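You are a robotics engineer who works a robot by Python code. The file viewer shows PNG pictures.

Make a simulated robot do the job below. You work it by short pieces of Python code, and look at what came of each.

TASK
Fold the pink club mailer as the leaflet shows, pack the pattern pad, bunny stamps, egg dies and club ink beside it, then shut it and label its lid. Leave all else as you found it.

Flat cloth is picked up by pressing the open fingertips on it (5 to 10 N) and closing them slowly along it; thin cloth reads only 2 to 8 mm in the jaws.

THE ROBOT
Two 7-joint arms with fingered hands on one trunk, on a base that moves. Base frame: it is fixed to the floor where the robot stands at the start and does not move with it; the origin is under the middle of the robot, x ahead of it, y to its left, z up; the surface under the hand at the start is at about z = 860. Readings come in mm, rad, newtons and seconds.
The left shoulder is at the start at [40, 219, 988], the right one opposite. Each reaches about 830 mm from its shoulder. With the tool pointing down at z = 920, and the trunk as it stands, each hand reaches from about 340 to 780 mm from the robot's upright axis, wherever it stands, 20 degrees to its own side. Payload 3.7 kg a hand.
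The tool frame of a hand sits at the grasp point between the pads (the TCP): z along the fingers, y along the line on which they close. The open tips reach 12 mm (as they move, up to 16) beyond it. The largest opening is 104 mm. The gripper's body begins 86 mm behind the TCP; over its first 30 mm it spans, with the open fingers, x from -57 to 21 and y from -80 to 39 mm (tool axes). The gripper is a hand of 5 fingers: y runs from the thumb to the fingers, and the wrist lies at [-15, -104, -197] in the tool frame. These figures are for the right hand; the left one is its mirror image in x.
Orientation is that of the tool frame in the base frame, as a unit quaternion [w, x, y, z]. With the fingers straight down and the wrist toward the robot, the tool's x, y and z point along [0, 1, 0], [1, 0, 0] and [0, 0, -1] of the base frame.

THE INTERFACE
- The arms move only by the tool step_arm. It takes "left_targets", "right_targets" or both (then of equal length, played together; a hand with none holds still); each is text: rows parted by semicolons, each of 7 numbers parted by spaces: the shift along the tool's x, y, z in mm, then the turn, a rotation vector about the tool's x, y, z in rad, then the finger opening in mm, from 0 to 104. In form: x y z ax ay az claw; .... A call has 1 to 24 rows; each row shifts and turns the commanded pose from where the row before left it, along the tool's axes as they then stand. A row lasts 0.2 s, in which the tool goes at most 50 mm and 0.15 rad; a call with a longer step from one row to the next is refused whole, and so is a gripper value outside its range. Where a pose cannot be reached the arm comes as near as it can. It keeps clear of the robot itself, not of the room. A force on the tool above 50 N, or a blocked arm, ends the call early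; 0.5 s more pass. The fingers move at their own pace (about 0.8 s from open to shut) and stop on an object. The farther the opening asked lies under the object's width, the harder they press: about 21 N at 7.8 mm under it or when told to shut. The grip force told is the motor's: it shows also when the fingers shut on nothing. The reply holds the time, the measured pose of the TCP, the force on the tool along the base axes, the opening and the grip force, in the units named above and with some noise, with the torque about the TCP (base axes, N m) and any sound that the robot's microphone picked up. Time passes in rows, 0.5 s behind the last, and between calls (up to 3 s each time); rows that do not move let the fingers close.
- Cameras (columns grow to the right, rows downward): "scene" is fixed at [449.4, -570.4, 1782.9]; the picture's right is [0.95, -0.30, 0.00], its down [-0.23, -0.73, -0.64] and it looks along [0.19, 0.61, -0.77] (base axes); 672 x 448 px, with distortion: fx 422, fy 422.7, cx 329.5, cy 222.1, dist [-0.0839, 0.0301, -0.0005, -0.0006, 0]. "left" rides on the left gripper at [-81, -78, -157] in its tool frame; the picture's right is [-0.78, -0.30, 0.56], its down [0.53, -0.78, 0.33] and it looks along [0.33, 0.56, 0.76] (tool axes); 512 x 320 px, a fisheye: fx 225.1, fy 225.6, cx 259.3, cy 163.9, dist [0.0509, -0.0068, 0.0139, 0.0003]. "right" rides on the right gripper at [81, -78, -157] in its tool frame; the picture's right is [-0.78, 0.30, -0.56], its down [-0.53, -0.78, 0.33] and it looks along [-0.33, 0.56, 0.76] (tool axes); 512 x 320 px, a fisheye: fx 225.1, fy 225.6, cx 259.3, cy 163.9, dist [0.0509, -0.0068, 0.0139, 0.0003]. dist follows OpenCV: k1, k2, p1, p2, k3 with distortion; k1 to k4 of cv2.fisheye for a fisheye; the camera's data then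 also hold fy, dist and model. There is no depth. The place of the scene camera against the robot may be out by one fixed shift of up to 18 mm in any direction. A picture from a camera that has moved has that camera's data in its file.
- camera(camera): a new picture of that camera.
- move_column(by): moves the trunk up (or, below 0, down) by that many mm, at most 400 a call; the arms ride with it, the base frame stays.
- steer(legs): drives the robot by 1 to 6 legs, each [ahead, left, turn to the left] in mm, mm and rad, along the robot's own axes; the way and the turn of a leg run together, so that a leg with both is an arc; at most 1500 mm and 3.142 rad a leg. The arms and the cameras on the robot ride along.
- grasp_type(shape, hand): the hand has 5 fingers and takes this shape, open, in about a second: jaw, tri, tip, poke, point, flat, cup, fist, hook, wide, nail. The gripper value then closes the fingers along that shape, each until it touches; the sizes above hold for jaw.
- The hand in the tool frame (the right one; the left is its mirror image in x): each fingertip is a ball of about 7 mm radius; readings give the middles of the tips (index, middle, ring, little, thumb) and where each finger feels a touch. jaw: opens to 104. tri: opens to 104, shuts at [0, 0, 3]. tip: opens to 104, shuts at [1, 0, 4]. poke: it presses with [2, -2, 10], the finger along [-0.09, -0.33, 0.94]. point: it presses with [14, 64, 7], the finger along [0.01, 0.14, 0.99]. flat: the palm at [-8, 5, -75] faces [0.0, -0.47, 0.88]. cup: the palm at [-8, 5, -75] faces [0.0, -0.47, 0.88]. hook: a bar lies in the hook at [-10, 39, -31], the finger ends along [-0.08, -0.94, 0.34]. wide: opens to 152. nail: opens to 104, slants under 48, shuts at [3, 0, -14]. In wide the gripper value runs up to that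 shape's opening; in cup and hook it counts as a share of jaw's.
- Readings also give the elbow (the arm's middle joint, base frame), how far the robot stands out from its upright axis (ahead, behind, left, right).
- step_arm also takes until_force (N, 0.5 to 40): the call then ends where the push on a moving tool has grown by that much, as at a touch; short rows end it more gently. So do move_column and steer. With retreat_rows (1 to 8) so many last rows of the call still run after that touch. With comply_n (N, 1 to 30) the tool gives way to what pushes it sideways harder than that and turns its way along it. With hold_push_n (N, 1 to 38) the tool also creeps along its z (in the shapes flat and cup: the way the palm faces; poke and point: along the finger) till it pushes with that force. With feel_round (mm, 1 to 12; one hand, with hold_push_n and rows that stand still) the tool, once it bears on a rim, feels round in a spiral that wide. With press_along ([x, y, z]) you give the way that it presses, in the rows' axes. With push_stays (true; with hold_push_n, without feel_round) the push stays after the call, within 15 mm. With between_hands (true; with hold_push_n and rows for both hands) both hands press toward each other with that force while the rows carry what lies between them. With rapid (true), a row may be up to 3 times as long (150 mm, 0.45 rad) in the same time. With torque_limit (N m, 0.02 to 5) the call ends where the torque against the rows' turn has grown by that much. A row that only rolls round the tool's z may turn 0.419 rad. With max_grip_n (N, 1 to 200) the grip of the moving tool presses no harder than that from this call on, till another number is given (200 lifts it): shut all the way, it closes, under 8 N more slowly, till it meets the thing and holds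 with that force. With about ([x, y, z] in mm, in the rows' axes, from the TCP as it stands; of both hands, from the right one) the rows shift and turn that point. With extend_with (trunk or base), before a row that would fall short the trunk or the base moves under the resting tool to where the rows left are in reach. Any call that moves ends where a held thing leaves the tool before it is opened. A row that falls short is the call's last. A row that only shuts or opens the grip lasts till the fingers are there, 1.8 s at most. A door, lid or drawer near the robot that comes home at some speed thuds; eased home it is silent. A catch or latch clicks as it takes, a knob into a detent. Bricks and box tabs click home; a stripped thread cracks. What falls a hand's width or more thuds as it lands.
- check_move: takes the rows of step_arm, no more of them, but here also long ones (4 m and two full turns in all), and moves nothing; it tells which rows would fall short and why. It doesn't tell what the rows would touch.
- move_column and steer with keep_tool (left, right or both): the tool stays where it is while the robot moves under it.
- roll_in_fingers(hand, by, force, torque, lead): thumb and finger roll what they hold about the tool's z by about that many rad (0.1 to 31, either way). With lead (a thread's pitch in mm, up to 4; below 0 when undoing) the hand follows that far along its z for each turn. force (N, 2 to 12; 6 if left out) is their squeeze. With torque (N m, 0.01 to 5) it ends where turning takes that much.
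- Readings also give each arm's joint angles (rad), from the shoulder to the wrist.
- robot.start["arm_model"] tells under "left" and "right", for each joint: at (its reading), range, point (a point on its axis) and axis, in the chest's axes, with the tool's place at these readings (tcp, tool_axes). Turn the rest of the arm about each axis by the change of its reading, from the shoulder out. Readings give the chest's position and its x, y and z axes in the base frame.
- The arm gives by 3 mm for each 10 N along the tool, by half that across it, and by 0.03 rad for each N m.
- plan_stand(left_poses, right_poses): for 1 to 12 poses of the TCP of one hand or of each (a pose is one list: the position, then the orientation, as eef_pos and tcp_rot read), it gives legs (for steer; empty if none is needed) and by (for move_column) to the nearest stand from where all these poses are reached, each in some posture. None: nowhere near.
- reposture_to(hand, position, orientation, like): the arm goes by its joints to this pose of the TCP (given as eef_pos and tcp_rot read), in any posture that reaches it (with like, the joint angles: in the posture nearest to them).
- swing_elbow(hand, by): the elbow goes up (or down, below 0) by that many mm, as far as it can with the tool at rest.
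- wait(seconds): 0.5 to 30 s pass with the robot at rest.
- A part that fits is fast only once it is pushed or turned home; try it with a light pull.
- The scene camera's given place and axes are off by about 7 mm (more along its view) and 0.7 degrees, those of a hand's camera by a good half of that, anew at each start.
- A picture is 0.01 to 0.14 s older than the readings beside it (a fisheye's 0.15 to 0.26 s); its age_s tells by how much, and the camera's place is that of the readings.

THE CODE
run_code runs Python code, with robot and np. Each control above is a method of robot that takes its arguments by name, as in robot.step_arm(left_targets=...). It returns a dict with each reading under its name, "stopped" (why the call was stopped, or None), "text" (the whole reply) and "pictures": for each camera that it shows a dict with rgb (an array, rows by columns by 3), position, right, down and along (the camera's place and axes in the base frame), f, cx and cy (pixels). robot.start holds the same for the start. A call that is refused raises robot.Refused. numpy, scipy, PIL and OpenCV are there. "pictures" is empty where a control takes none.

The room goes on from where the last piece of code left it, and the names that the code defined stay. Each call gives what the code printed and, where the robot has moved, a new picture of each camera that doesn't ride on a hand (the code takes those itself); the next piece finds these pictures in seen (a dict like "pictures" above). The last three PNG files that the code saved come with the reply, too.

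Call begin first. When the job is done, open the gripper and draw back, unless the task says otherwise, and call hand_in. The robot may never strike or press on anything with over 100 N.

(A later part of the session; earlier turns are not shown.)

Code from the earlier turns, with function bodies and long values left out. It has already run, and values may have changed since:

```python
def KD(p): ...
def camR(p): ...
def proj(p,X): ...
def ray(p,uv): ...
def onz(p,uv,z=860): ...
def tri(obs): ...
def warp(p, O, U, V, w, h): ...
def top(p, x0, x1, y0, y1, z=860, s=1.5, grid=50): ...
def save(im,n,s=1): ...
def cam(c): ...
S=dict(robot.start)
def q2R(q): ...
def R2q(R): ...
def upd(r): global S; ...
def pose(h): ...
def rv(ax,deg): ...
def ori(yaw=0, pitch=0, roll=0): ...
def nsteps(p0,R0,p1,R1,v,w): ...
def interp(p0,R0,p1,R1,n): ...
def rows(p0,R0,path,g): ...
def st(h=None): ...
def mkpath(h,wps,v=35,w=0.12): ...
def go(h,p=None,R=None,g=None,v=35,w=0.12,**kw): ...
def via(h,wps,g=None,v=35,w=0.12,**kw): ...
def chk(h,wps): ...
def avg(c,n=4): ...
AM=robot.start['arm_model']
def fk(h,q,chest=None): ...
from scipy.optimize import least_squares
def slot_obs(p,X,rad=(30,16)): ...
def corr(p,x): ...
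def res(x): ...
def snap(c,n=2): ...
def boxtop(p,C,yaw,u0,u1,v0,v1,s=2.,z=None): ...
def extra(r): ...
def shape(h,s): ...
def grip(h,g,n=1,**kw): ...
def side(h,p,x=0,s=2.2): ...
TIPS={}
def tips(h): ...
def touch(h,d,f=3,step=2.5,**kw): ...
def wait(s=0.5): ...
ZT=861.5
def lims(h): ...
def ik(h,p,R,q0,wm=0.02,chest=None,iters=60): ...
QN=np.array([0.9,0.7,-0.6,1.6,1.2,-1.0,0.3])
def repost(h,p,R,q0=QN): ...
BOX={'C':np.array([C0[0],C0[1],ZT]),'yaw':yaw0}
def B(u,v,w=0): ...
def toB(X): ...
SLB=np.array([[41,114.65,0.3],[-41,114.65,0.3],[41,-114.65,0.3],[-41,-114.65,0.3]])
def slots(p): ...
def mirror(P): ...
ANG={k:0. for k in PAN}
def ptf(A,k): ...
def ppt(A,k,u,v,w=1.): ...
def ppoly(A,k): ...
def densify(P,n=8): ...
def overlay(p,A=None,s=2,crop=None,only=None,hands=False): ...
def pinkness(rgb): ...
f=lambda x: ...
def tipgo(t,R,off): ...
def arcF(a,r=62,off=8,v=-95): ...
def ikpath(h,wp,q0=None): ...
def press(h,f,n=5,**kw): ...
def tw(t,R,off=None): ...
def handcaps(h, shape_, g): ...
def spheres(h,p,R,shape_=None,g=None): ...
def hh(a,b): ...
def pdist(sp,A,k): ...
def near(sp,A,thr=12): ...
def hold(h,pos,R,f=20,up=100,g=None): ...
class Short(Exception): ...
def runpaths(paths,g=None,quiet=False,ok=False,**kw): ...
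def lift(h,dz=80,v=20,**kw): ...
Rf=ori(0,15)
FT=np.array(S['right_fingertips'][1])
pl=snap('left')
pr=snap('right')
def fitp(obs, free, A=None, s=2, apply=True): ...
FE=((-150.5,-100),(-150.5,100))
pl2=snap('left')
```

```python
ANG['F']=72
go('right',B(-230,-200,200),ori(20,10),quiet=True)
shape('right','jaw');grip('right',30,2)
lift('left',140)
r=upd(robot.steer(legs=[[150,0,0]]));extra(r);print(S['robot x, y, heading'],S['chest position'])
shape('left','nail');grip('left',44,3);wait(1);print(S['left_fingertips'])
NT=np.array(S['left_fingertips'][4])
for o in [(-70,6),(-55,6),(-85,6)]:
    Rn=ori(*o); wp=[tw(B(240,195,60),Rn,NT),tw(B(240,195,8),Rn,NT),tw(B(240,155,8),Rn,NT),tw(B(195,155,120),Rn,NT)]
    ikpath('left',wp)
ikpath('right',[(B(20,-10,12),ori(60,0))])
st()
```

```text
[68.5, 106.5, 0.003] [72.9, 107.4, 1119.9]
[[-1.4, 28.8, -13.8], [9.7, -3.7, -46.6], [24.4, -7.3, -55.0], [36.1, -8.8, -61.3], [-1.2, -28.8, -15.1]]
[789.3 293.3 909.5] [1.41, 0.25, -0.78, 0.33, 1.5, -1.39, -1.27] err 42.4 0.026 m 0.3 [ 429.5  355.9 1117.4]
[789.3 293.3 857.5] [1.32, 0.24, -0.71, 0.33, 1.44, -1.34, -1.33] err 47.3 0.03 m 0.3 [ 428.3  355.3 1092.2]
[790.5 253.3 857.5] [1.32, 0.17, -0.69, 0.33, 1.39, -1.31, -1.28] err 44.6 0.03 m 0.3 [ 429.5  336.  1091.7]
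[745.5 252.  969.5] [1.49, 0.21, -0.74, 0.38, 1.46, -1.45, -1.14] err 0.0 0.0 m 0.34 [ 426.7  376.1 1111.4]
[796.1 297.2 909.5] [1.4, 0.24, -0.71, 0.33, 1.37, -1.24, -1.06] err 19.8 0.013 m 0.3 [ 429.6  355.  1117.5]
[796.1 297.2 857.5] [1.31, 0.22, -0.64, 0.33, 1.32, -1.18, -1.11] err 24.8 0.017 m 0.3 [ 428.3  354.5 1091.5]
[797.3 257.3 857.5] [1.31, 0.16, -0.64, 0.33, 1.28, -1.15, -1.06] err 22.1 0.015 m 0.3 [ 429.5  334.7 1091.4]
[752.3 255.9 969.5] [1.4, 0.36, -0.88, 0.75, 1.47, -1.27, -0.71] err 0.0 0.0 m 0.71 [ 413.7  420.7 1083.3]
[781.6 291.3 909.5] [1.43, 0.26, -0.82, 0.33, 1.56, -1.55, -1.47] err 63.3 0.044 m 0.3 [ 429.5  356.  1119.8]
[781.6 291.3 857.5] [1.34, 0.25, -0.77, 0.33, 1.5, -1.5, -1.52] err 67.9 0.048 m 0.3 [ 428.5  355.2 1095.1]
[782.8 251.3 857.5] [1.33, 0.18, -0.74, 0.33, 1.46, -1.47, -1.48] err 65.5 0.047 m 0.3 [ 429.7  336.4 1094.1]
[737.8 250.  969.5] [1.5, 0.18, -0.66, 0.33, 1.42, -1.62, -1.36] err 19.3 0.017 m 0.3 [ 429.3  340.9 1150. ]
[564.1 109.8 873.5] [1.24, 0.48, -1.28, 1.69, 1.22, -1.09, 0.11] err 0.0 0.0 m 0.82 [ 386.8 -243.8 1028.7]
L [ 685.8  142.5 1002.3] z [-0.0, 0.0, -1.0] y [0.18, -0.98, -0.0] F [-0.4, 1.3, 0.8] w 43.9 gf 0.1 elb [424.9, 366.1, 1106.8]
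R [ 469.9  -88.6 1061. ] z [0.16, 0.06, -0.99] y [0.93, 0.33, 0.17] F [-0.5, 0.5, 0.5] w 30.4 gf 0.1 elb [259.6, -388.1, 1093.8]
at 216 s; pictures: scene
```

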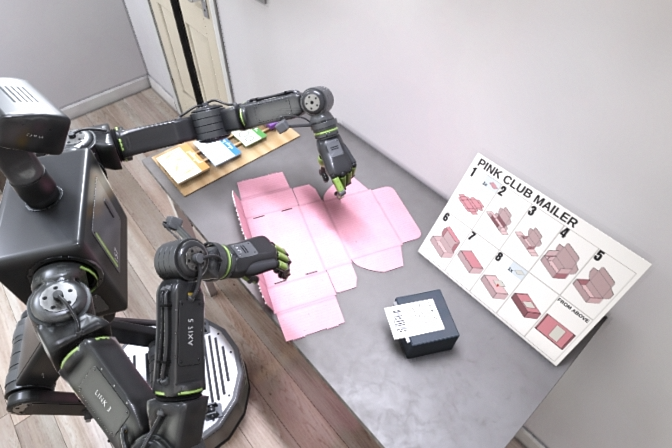

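```python
Rn=ori(-58,7); E=np.array([200,165.5]); nin=np.array([0.5,-0.866])
e0=E-nin*18
ikpath('left',[tw(B(*e0,8),Rn,NT),tw(B(*(E+nin*15),8),Rn,NT)])
via('left',[tw(B(*e0,120),Rn,NT),tw(B(*e0,22),Rn,NT)])
hold('right',B(25,-20,12.5),ori(50,0),18,up=130)
touch('left',[0,0,-20],f=2.5,step=2)
print(toB(tips('left')),S.get('left_touch'))
save(overlay(snap('left')),'a');save(overlay(snap('right')),'b')
```

```text
[746.4 280.8 858. ] [1.2, 0.37, -0.78, 0.68, 1.47, -1.18, -0.96] err 0.0 0.0 m 0.65 [ 399.5  424.1 1025.6]
[763.7 252.7 858. ] [1.27, 0.23, -0.72, 0.47, 1.4, -1.17, -1.04] err 0.0 0.0 m 0.44 [ 415.6  382.9 1042.4]
L [747.1 279.4 871.1] z [0.07, -0.11, -0.99] y [0.53, -0.84, 0.13] F [-0.2, 0.0, 0.6] w 44.0 gf 0.0 elb [399.4, 430.2, 1037.5]
R [573.5  99.6 875. ] z [-0.0, -0.0, -1.0] y [0.64, 0.77, -0.0] F [-1.2, -2.1, 17.1] w 31.3 gf 0.1 elb [374.9, -237.4, 1001.6]
  (touch: stopped in row 10 (lef)
L [746.2 280.6 857.3] z [0.07, -0.11, -0.99] y [0.53, -0.84, 0.13] F [1.0, 0.3, 1.0] w 44.9 gf 0.1 elb [395.1, 429.1, 1027.6]
[[219.5 131.4  13.2]
 [210.6 168.4  41.6]
 [220.9 179.8  49.5]
 [229.8 187.7  55.6]
 [190.7 181.8   7.2]] [None, None, None, None, [3.2, -32.6, -7.4]]
at 226 s; pictures: scene, a.png, b.png
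```

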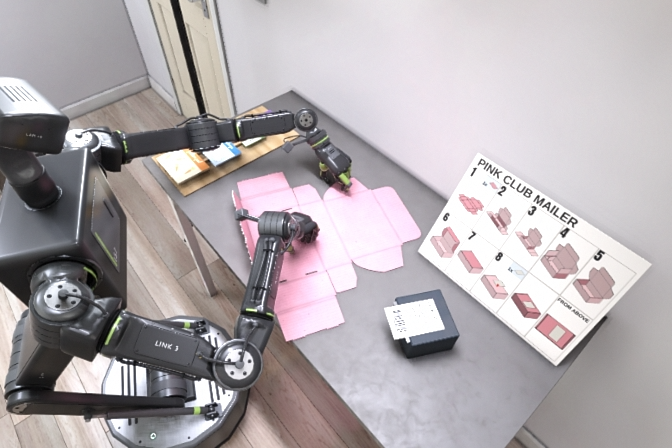

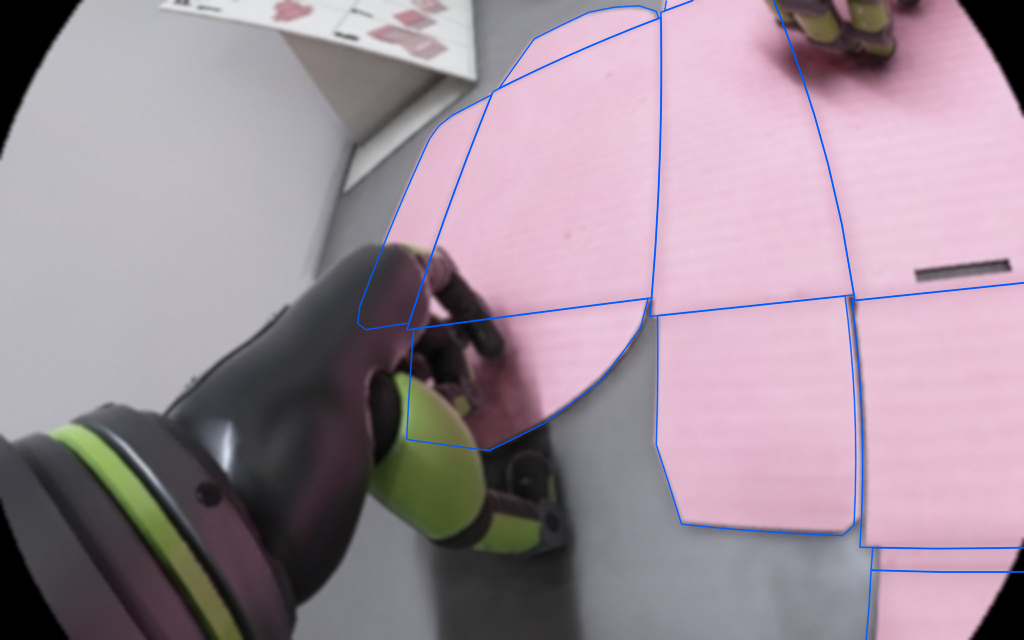

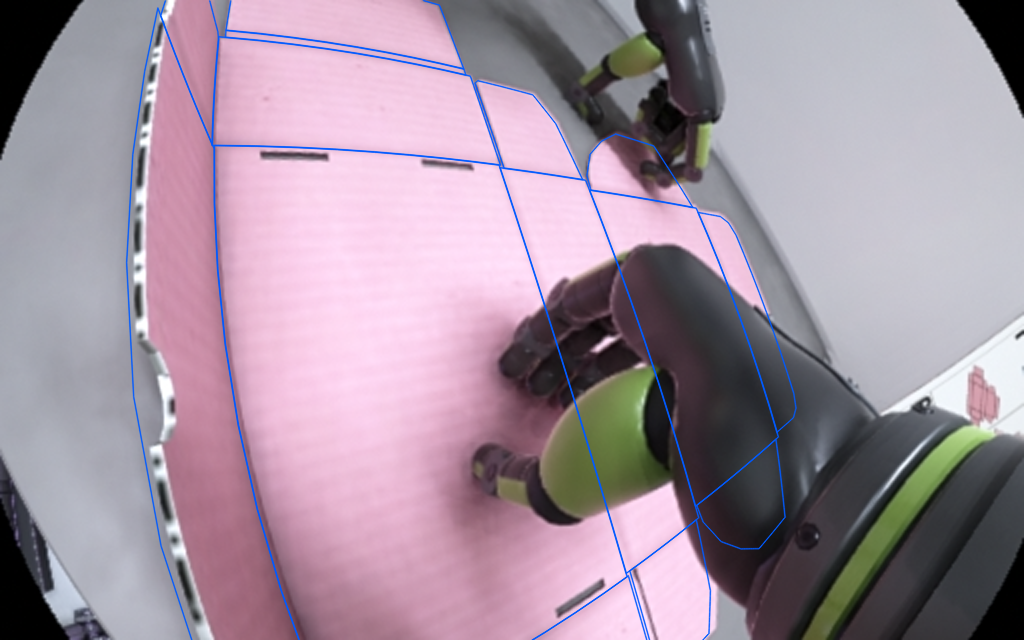

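```python
Rn=ori(-58,3.5)
via('left',[tw(B(*e0,8),Rn,NT)],quiet=True)
d3=rv('z',BOX['yaw'])@np.r_[nin,0]
def slide(h,d,f,n=2,**kw):
    p,R=pose(h);return runpaths({h:interp(p,R,p+np.array(d,float),R,n)},hold_push_n=f,quiet=True,**kw)
press('left',2.5,n=4);print(S.get('left_touch'))
for i in range(6):
    slide('left',d3*4,2.5,n=3); print(toB(tips('left'))[4],S['left_contact_force'],S['left_fingertips'][4],S.get('left_touch'))
    if np.hypot(*S['left_contact_force'][:2])>7: break
save(overlay(snap('left')),'a');save(overlay(snap('right')),'b')
```

```text
L [745.7 279.4 854.3] z [0.03, -0.05, -1.0] y [0.53, -0.85, 0.06] F [-0.5, -0.1, 2.3] w 43.9 gf 0.2 elb [404.6, 415.1, 1040.0]
[[-4.9, 26.1, -6.3], None, None, None, None]
[193.8 178.2   7.3] [-0.2, 1.9, 2.8] [-0.6, -29.6, -14.6] [[-4.7, 24.0, -6.7], None, None, None, None]
[194.2 174.7   6.5] [0.4, 1.5, 3.7] [-0.6, -29.6, -14.6] [[-4.1, 26.0, -5.6], None, None, None, None]
[197.2 171.8   8.3] [0.1, 1.0, 2.2] [-0.6, -29.6, -14.6] [[-3.5, 27.1, -5.7], None, None, None, None]
[196.6 169.9   5.9] [0.1, 2.8, 3.1] [-1.1, -30.9, -14.2] [[-5.6, 26.1, -6.1], None, None, None, [1.2, -24.7, -8.0]]
[200.6 165.    6. ] [-1.8, 4.6, 3.7] [-1.2, -29.9, -14.1] [[-4.5, 26.0, -6.2], None, None, None, [1.3, -25.0, -6.6]]
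[203.3 162.8   7.4] [-2.3, 4.1, 4.1] [-1.1, -29.2, -14.9] [[-4.9, 26.0, -5.0], None, None, None, [2.0, -23.6, -7.2]]
at 236 s; pictures: scene, a.png, b.png
```

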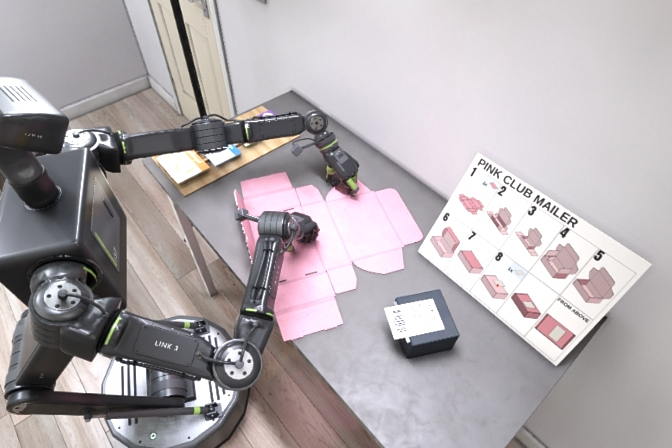

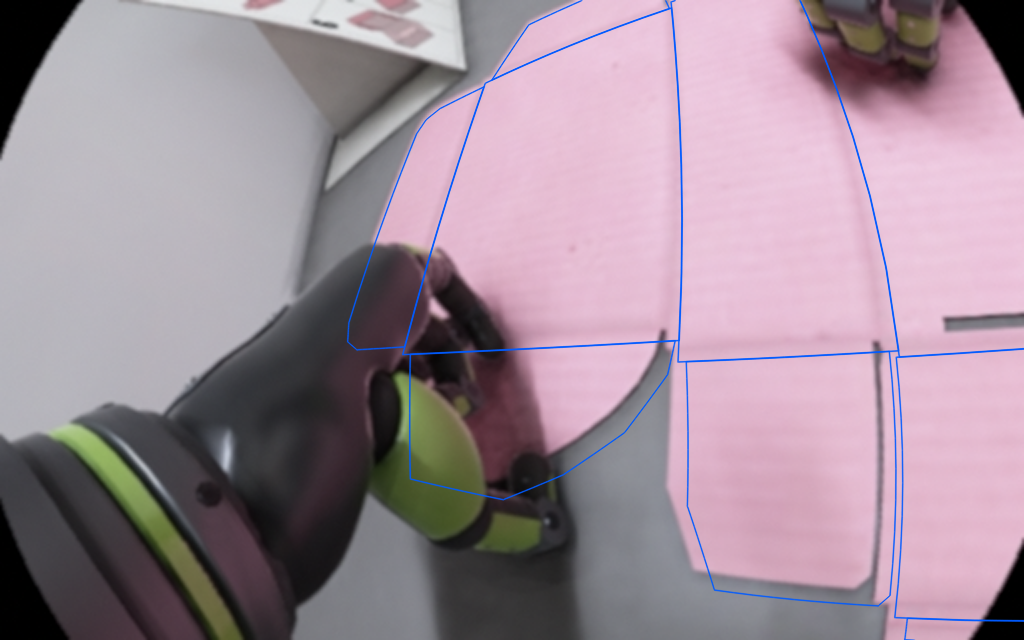

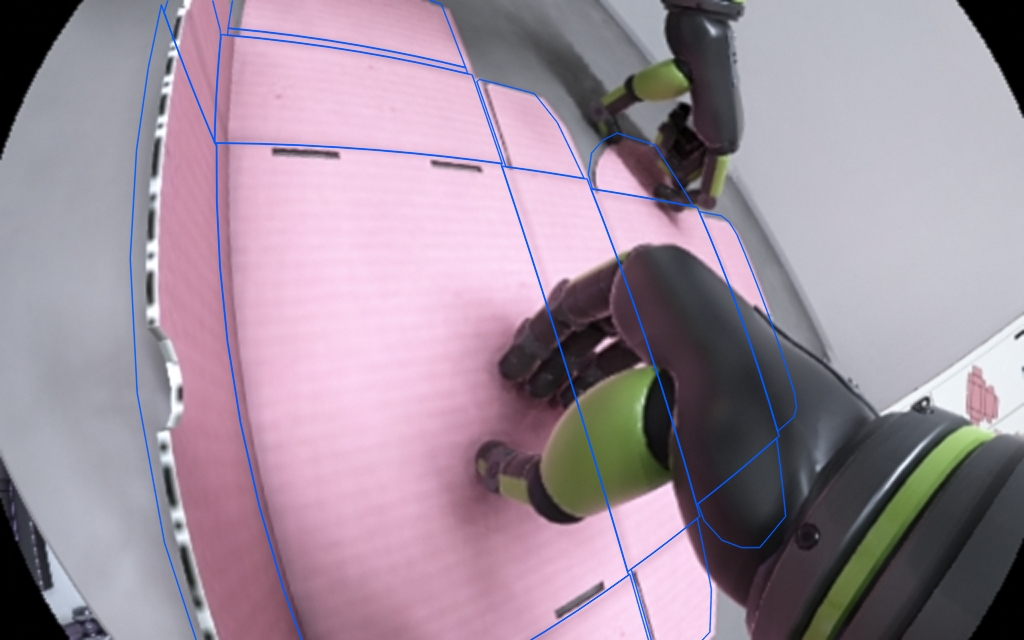

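```python
p,R=pose('left');go('left',p-d3*8+[0,0,6],quiet=True,ok='lift');lift('left',130)
lift('right',130)
shape('left','jaw');grip('left',24,2)
def locate(ps_,rad=(34,22),apply=True):
    P=[];Q=[]
    for p in ps_:
        for k in range(4):
            o=slot_obs(p,B(*SLB[k]),rad)
            if o is not None: P.append(SLB[k][:2]);Q.append(onz(p,o,ZT+0.5)[0][:2])
    P=np.array(P);Q=np.array(Q)
    if len(P)<2: print('too few slots',len(P)); return
    a=P-P.mean(0);b=Q-Q.mean(0);th=np.arctan2((a[:,0]*b[:,1]-a[:,1]*b[:,0]).sum(),(a*b).sum())
    R=rv('z',np.degrees(th))[:2,:2];c=Q.mean(0)-R@P.mean(0)
    print('n',len(P),'C',c,'yaw %.2f'%np.degrees(th),'res %.1f'%np.abs(P@R.T+c-Q).max())
    if apply: BOX['C']=np.r_[c,ZT];BOX['yaw']=np.degrees(th)
go('right',B(20,-90,150),ori(20,0),quiet=True);go('left',B(60,140,150),ori(-40,0),quiet=True);wait()
pl=snap('left');pr=snap('right');locate([pl,pr])
save(overlay(pl),'a');save(overlay(pr),'b')
```

```text
>> stopped in row 3 (right hand): the held thing left the tool; the commanded pose is now the measured one
n 7 C [547.6 118.2] yaw 0.36 res 1.4
at 249 s; pictures: scene, a.png, b.png
```

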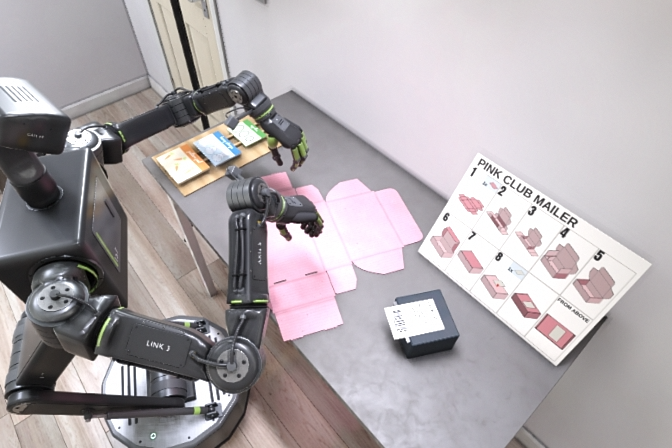

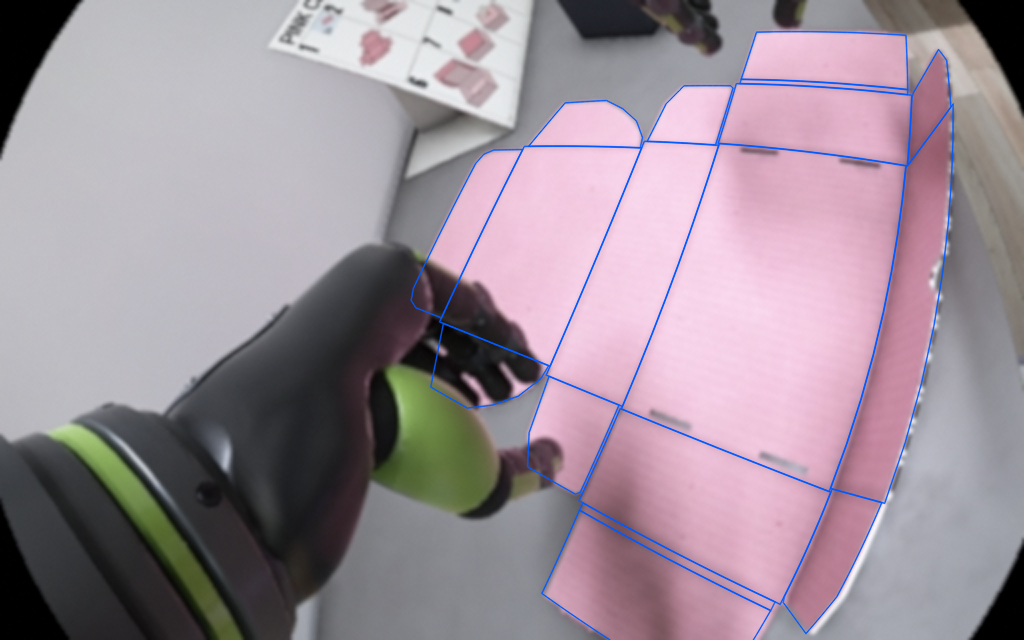

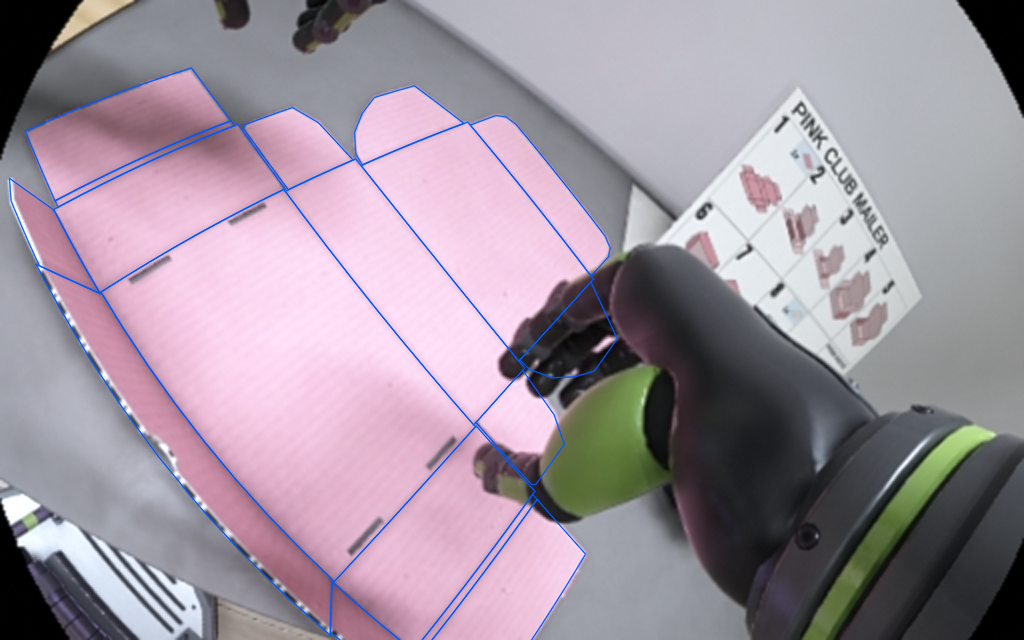

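```python
def rod(a,t):
    K=np.array([[0,-a[2],a[1]],[a[2],0,-a[0]],[-a[1],a[0],0]]);return np.eye(3)+np.sin(t)*K+(1-np.cos(t))*K@K
_AM={h:([np.array(a)/np.linalg.norm(a) for a in AM[h]['axis']],[np.array(p) for p in AM[h]['point']],AM[h]['at'],np.array(AM[h]['tcp']),np.array(AM[h]['tool_axes']).T) for h in AM}
def fk(h,q,chest=None):
    ax,pt,at,tcp,TA=_AM[h];R=np.eye(3);t=np.zeros(3);pts=[];axs=[]
    for i in range(7):
        pts.append(R@pt[i]+t);axs.append(R@ax[i]);Ri=rod(ax[i],q[i]-at[i]);t=R@(pt[i]-Ri@pt[i])+t;R=R@Ri
    c,C=(np.array(S['chest position']),np.array(S['chest axes']).T) if chest is None else chest
    return c+C@(R@tcp+t),C@R@TA,np.array(pts)@C.T+c,np.array(axs)@C.T
TN=np.array([0.924,0.382]);TD=394+4
def wrist(h,p,R): return np.array(p)+R@np.array([15 if h=='left' else -15,-104,-197.])
def planstand(L,Rr,top=4,zs=(1020,1120,1200),clear=265):
    cur=np.array(S['robot x, y, heading']);cands=[]
    W={'left':np.array([wrist('left',*w) for w in L]),'right':np.array([wrist('right',*w) for w in Rr])}
    for x in range(-160,260,30):
        for y in range(-350,500,40):
            if TD-TN@[x,y]<clear: continue
            if np.hypot(x-221,y-584)<400: continue
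            for hd in range(-30,51,10):
                C=rv('z',hd)
                for z in zs:
                    c=np.array([x,y,z]);cost=0
                    for h,sg in(('left',1),('right',-1)):
                        if len(W[h])==0: continue
                        loc=(W[h]-c)@C-[40,sg*219,0];d=np.linalg.norm(loc,axis=1)
                        cost=max(cost,np.abs(d-450).max()/130,(-(loc[:,1]*sg)/np.maximum(loc[:,0],1)).max()/0.55,(230-loc[:,0]).max()/60+0.5)
                    cost+=0.0006*np.hypot(x-cur[0],y-cur[1])+0.004*abs(hd-np.degrees(cur[2]))+0.0008*abs(z-S['chest position'][2])
                    cands.append((cost,x,y,hd,z))
    cands.sort();out=[]
    for cost,x,y,hd,z in cands[:top*3]:
        ch=(np.array([x,y,z],float),rv('z',hd));mm=9
        for h,wp in(('left',L),('right',Rr)):
            q=QN
            for p,R in wp:
                q,e1,e2,m,el=ik(h,np.array(p,float),R,q,chest=ch,iters=35);mm=min(mm,m if e1<2 and e2<0.02 else -1)
        out.append((round(mm-0.3*cost,2),round(mm,2),round(cost,2),x,y,hd,z))
    out.sort(reverse=True)
    for o in out[:top]: print(o)
    return out[0][3:]
def goto_stand(x,y,hd,z=None,**kw):
    cx,cy,ch=S['robot x, y, heading'];dh=np.radians(hd)-ch
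    d=rv('z',-np.degrees(ch))[:2,:2]@np.array([x-cx,y-cy]);legs=[]
    if np.linalg.norm(d)>8: legs.append([float(d[0]),float(d[1]),0])
    if abs(dh)>0.03: legs.append([0,0,float(dh)])
    if z is not None and z-S['chest position'][2]>15: r=upd(robot.move_column(by=float(z-S['chest position'][2]),**kw));extra(r)
    if legs: r=upd(robot.steer(legs=legs,**kw));extra(r)
    if z is not None and z-S['chest position'][2]<-15: r=upd(robot.move_column(by=float(z-S['chest position'][2]),keep_tool='both'));extra(r)
    print('stand',S['robot x, y, heading'],S['chest position'])
def Rb(yaw=0,pitch=0,roll=0): return rv('z',BOX['yaw'])@ori(yaw,pitch,roll)
def tilted(th,v=45,r=54):
    a=np.radians(ANG['F']);P=np.array([-77-r*np.cos(a)-77,v,r*np.sin(a)]);P=rv('y',th)@P+[77,0,1]
    return (B(*P),Rb(0,90-ANG['F']-th))
Rh=Rb(95,0);ph=B(110,-45,12.5)
spr=spheres('right',ph,Rh,'jaw',30)
for th in (0,20,40,45):
    pp,RR=tilted(th); spl=spheres('left',pp,RR,'jaw',4)
    # holder seen in tilted box frame
    Q=(toB(spr[0])-[77,0,1])@rv('y',th)+[77,0,1]; sp2=(np.array([B(*q) for q in Q]),spr[1],spr[2])
    print(th,toB(pp),hh(spl,spr),[(k,round(pdist(sp2,ANG,k)[0])) for k in('F','FR','OR','IR','base')])
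stand=planstand([tilted(0),tilted(42)],[(ph,Rh)])
```

```text
0 [-93.7  45.   52.4] 146.3 [('F', 149), ('FR', 150), ('OR', 53), ('IR', 123), ('base', 18)]
20 [-65.8  45.  107.6] 116.3 [('F', 90), ('FR', 91), ('OR', 53), ('IR', 123), ('base', 18)]
40 [-20.7  45.  150.1] 88.5 [('F', 28), ('FR', 28), ('OR', 53), ('IR', 103), ('base', 18)]
45 [ -7.4  45.  158. ] 82.6 [('F', 14), ('FR', 13), ('OR', 53), ('IR', 92), ('base', 18)]
(np.float64(0.18), np.float64(0.52), np.float64(1.14), 230, -270, 50, 1200)
(np.float64(0.18), np.float64(0.51), np.float64(1.09), 140, -230, 40, 1200)
(np.float64(0.18), np.float64(0.5), np.float64(1.08), 170, -270, 40, 1200)
(np.float64(0.17), np.float64(0.52), np.float64(1.17), 200, -270, 50, 1200)
at 249 s; pictures: none, as the robot has not moved
```

```python
def evalstand(s,L,Rr):
    x,y,hd,z=s;ch=(np.array([x,y,z],float),rv('z',hd));o=[]
    for h,wp in(('left',L),('right',Rr)):
        q=QN
        for p,R in wp:
            q,e1,e2,m,el=ik(h,np.array(p,float),R,q,chest=ch,iters=40);o.append('%s%.2f(q4 %.1f)'%(h[0],m if e1<2 and e2<0.02 else -1,q[3]))
    print(s,'clear %.0f'%(TD-TN@[x,y]),*o)
Rh=Rb(88,0)
for s in [(30,0,20,1120),(0,40,15,1120),(60,-60,25,1150),(30,-40,10,1150),(0,0,10,1150),(40,-100,15,1150)]: evalstand(s,[tilted(0),tilted(42)],[(ph,Rh)])
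```

```text
(30, 0, 20, 1120) clear 370 l0.29(q4 2.2) l0.43(q4 1.1) r0.72(q4 1.0)
(0, 40, 15, 1120) clear 383 l0.36(q4 2.2) l0.41(q4 1.0) r0.61(q4 0.6)
(60, -60, 25, 1150) clear 365 l0.27(q4 2.2) l0.47(q4 1.2) r0.83(q4 1.2)
(30, -40, 10, 1150) clear 386 l0.17(q4 2.3) l0.44(q4 1.4) r0.27(q4 0.3)
(0, 0, 10, 1150) clear 398 l0.29(q4 2.2) l0.43(q4 1.2) r-1.00(q4 0.0)
(40, -100, 15, 1150) clear 399 l0.22(q4 2.3) l0.44(q4 1.3) r0.36(q4 0.4)
at 249 s; pictures: none, as the robot has not moved
```

```python
go('right',B(0,-150,220),Rb(30,0),quiet=True);go('left',B(0,170,220),Rb(-20,0),quiet=True)
goto_stand(30,0,20);st()
hold('right',ph,Rh,22,up=140)
p0,R0=tilted(0)
go('left',p0-R0[:,2]*90,R0,g=40,quiet=True)
go('left',p0,R0,v=15)
save(overlay(snap('left')),'a');save(overlay(snap('right')),'b')
```

```text
stand [26.9, 2.5, 0.341] [33.3, 2.6, 1119.6]
L [ 417.3  332.3 1083. ] z [-0.0, -0.0, -1.0] y [1.0, -0.0, 0.0] F [-0.8, -0.6, 0.8] w 24.5 gf 0.1 elb [141.9, 503.6, 1101.3]
R [ 529.7   30.  1084.4] z [-0.0, -0.0, -1.0] y [0.64, 0.77, -0.0] F [0.9, 0.1, 0.0] w 28.0 gf 0.0 elb [443.1, -287.8, 1101.6]
R [658.4  72.3 875.2] z [0.01, -0.0, -1.0] y [0.03, 1.0, 0.0] F [-0.1, -2.3, 21.6] w 32.6 gf 0.0 elb [440.9, -209.1, 1023.1]
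L [455.6 165.  911.5] z [0.3, 0.0, -0.95] y [0.95, 0.01, 0.3] F [1.2, 1.2, 0.4] w 39.5 gf 0.1 elb [184.4, 441.2, 992.1]
at 262 s; pictures: scene, a.png, b.png
```

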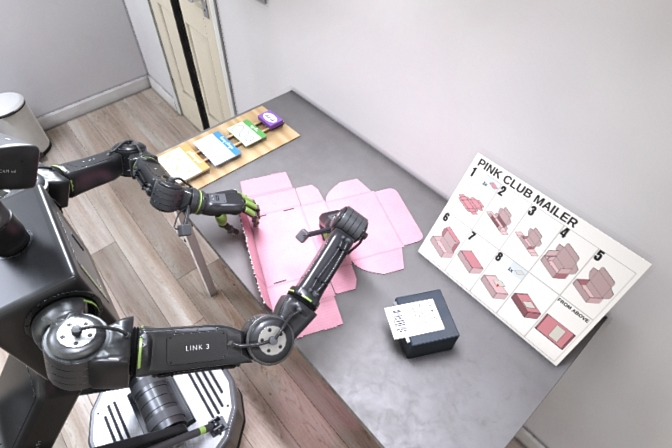

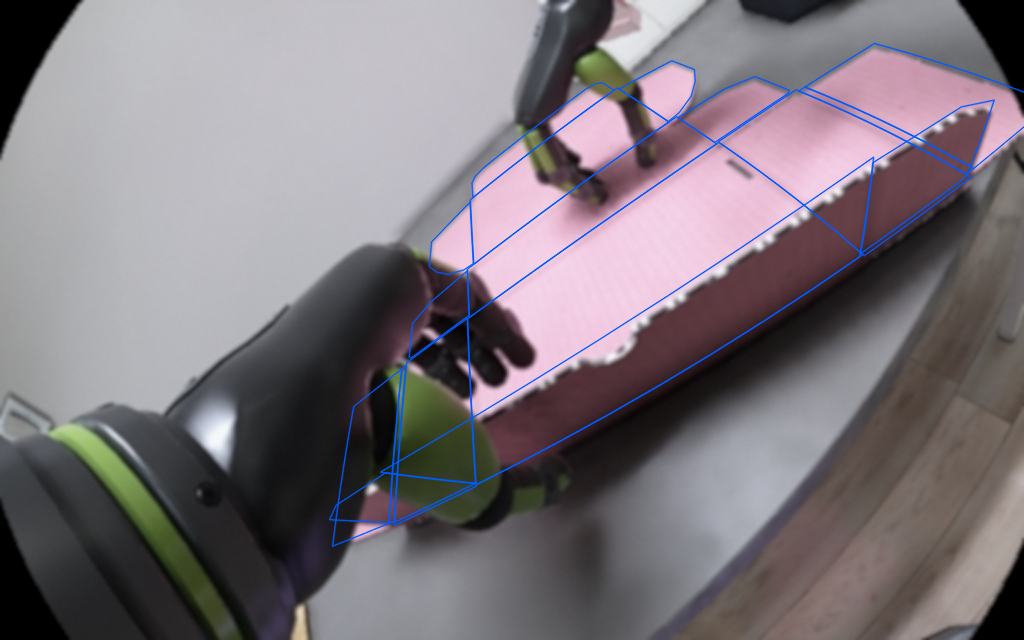

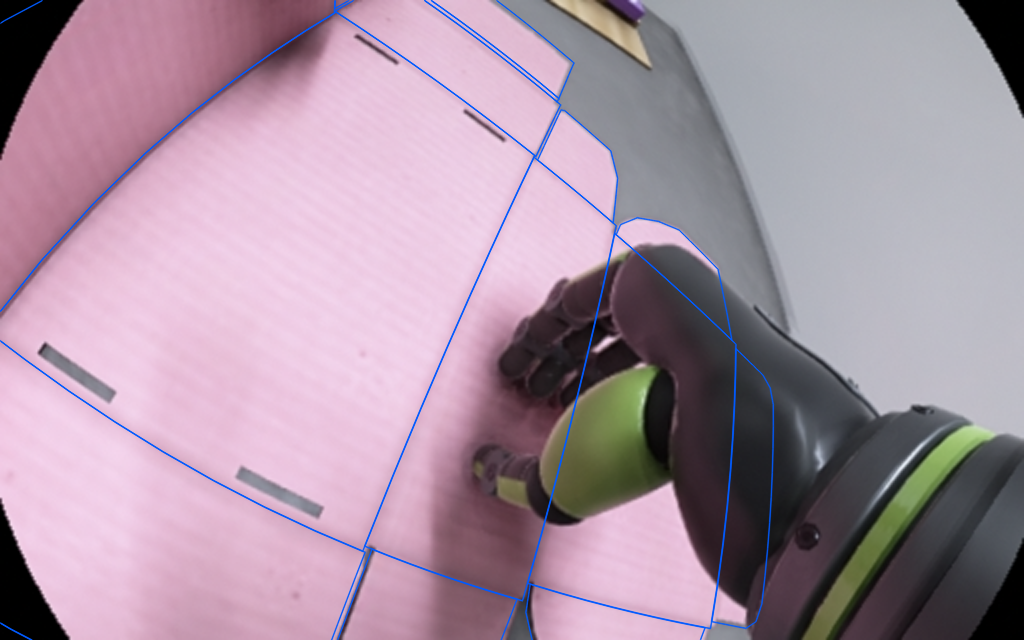

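```python
grip('left',0,2,max_grip_n=10);st()
for ths in ([5,10,15],[20,25],[30,36]):
    via('left',[tilted(t) for t in ths],v=8,w=0.05,quiet=True);wait();st()
save(snap('left')['rgb'],'a',2);save(snap('right')['rgb'],'b',2)
```

```text
L [455.1 165.2 911.4] z [0.3, 0.0, -0.95] y [0.95, 0.0, 0.3] F [-1.1, 0.4, 0.1] w 0.2 gf 9.4 elb [186.4, 440.3, 990.2]
R [659.6  72.9 873.8] z [0.01, 0.0, -1.0] y [0.03, 1.0, 0.0] F [0.2, -2.6, 20.8] w 33.7 gf 0.1 elb [443.6, -209.1, 1021.9]
L [473.1 163.5 956.4] z [0.06, 0.0, -1.0] y [1.0, 0.01, 0.06] F [-0.5, 1.5, -2.1] w 0.2 gf 10.0 elb [233.0, 416.0, 1036.6]
R [659.5  72.7 874.2] z [0.01, 0.0, -1.0] y [0.03, 1.0, 0.0] F [-0.6, -4.8, 21.9] w 30.2 gf 0.1 elb [442.8, -207.4, 1023.0]
L [490.3 163.7 982. ] z [-0.12, -0.0, -0.99] y [0.99, 0.01, -0.12] F [-0.5, 2.7, -2.7] w 0.2 gf 10.0 elb [256.5, 393.7, 1065.5]
R [658.9  72.  875.8] z [0.01, -0.0, -1.0] y [0.03, 1.0, 0.0] F [-2.5, -4.7, 23.7] w 28.8 gf 0.0 elb [440.0, -209.3, 1021.2]
L [ 516.   161.3 1003. ] z [-0.32, 0.0, -0.95] y [0.95, 0.0, -0.32] F [-1.1, 2.4, -1.8] w 0.2 gf 9.9 elb [280.6, 361.4, 1117.6]
R [659.   73.4 874.3] z [0.0, 0.0, -1.0] y [0.03, 1.0, 0.0] F [-1.1, -3.4, 21.0] w 33.4 gf 0.1 elb [445.2, -212.5, 1020.6]
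at 271 s; pictures: scene, a.png, b.png
```

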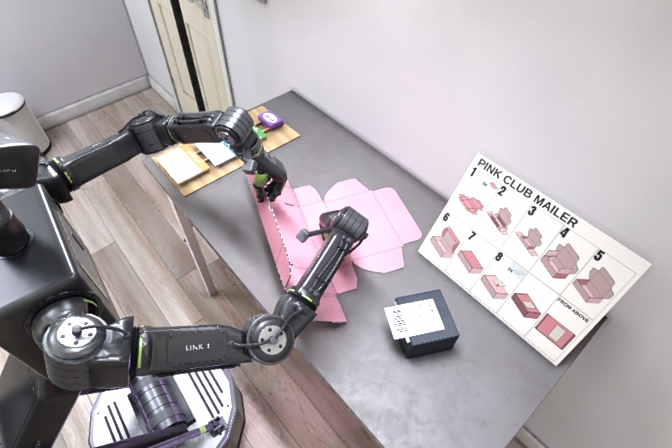

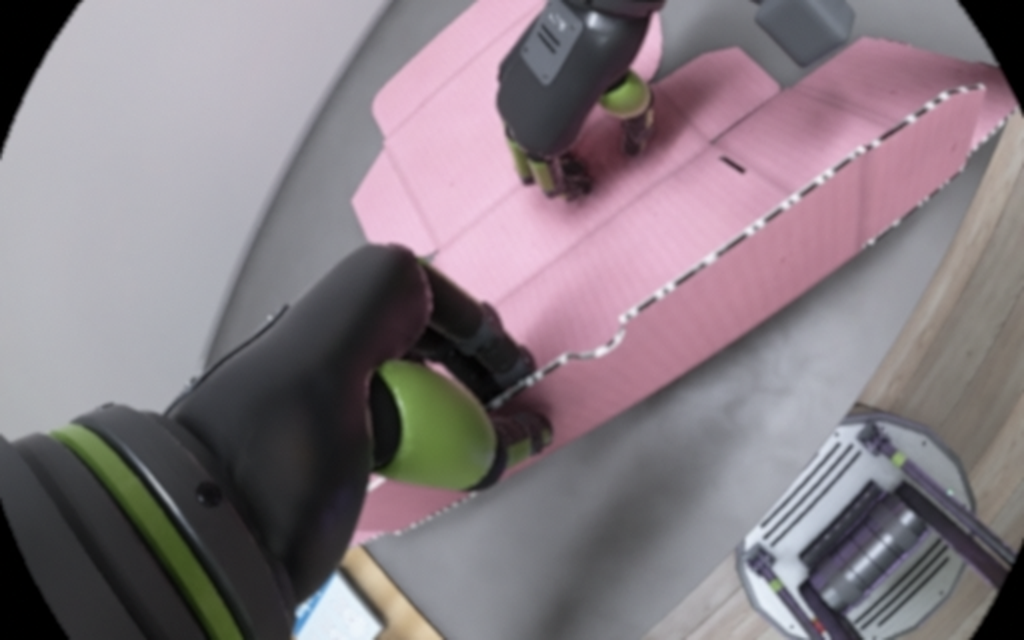

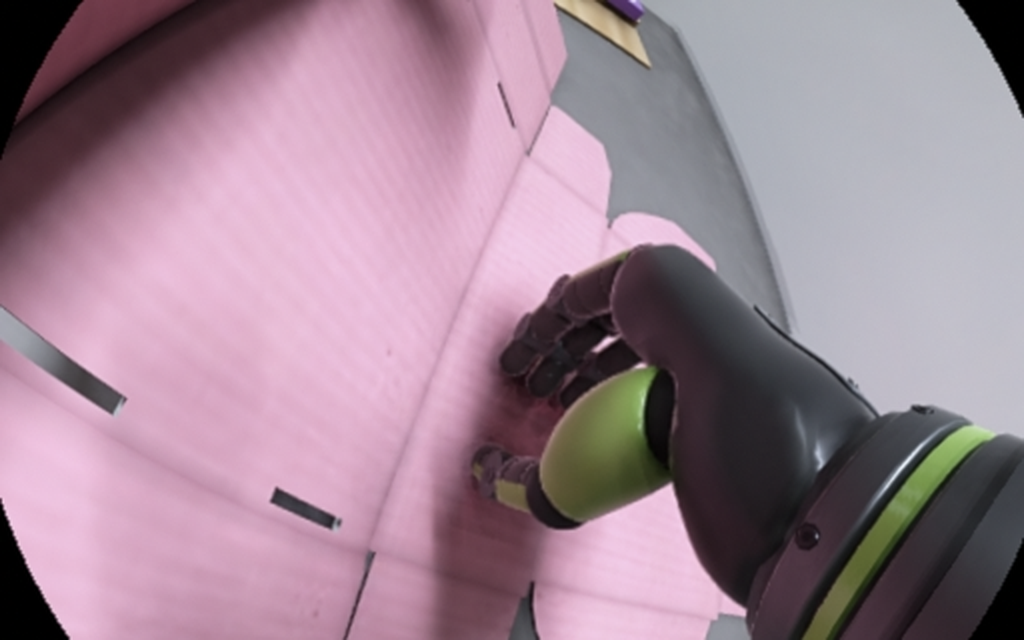

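```python
via('left',[tilted(t) for t in (39,42)],v=8,w=0.05,quiet=True);wait(2);st()
via('left',[tilted(t) for t in (36,30,25,19)],v=8,w=0.05,quiet=True);st('left')
lift('right',150)
go('right',B(20,-230,190),Rb(50,0),quiet=True)
via('left',[tilted(t) for t in (12,6,0)],v=8,w=0.05,quiet=True);wait();st('left')
ANG['B']=15
pr=snap('right');pl=snap('left')
save(overlay(pl),'a');save(overlay(pr),'b')
```

```text
L [ 532.9  162.8 1016.6] z [-0.4, -0.0, -0.92] y [0.92, 0.01, -0.4] F [-0.9, -1.2, -0.7] w 0.2 gf 9.8 elb [288.1, 341.1, 1141.1]
R [657.7  74.5 876. ] z [0.0, 0.01, -1.0] y [0.03, 1.0, 0.01] F [-2.8, -3.1, 22.5] w 28.2 gf 0.0 elb [443.3, -210.0, 1019.8]
L [479.4 161.7 966.5] z [-0.03, -0.0, -1.0] y [1.0, 0.01, -0.03] F [-0.5, -2.4, 0.1] w 0.2 gf 9.7 elb [238.7, 422.0, 1086.4]
L [450.8 163.1 915.1] z [0.31, 0.01, -0.95] y [0.95, 0.01, 0.31] F [0.4, 0.4, 0.2] w 0.2 gf 9.9 elb [195.6, 450.3, 1028.7]
at 284 s; pictures: scene, a.png, b.png
```

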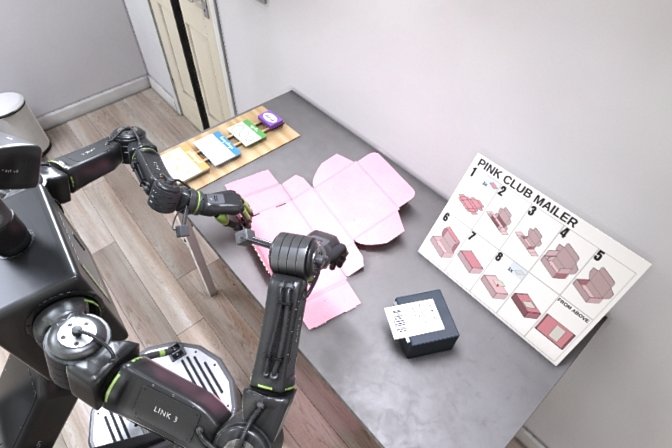

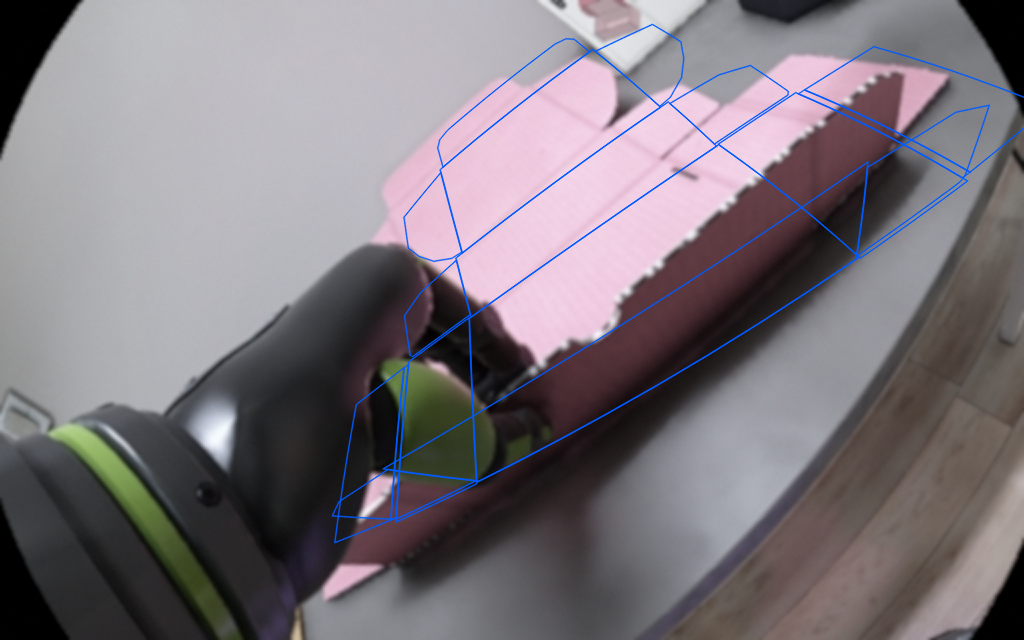

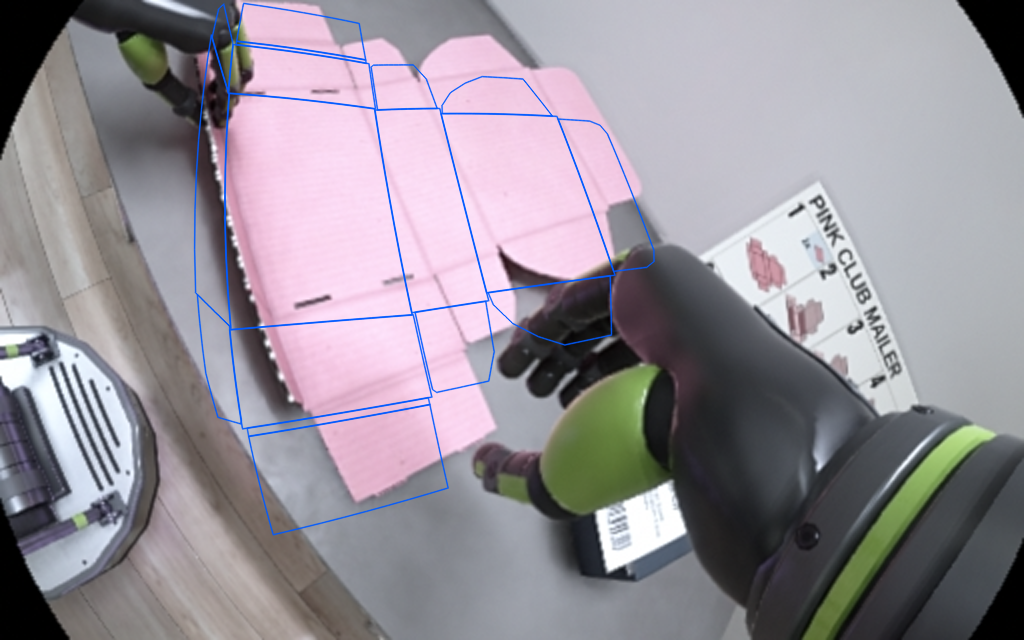

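```python
grip('left',40,3,max_grip_n=200)
p,R=pose('left');go('left',p-R[:,2]*70,quiet=True,ok='lift')
go('left',[520,290,1040],ori(-10,0),quiet=True);wait()
pl=snap('left');pr=snap('right');ps=snap('scene')
fitp([(pr,'base',(41,-114.65),(398,279)),(pr,'base',(-41,-114.65),(313,301)),(pr,'base',(41,114.65),(325,91))],['x','y','yaw'])
locate([pl,pr])
save(overlay(pl),'a');save(overlay(pr),'b');save(overlay(ps,s=4,crop=(200,130,450,350)),'c')
```

```text
{'x': 554.5, 'y': 136.5, 'yaw': 12.4} res [0.2, 0.1, -0.2, 0.5, 0.2, -1.0]
too few slots 0
at 289 s; pictures: scene, a.png, b.png, c.png
```

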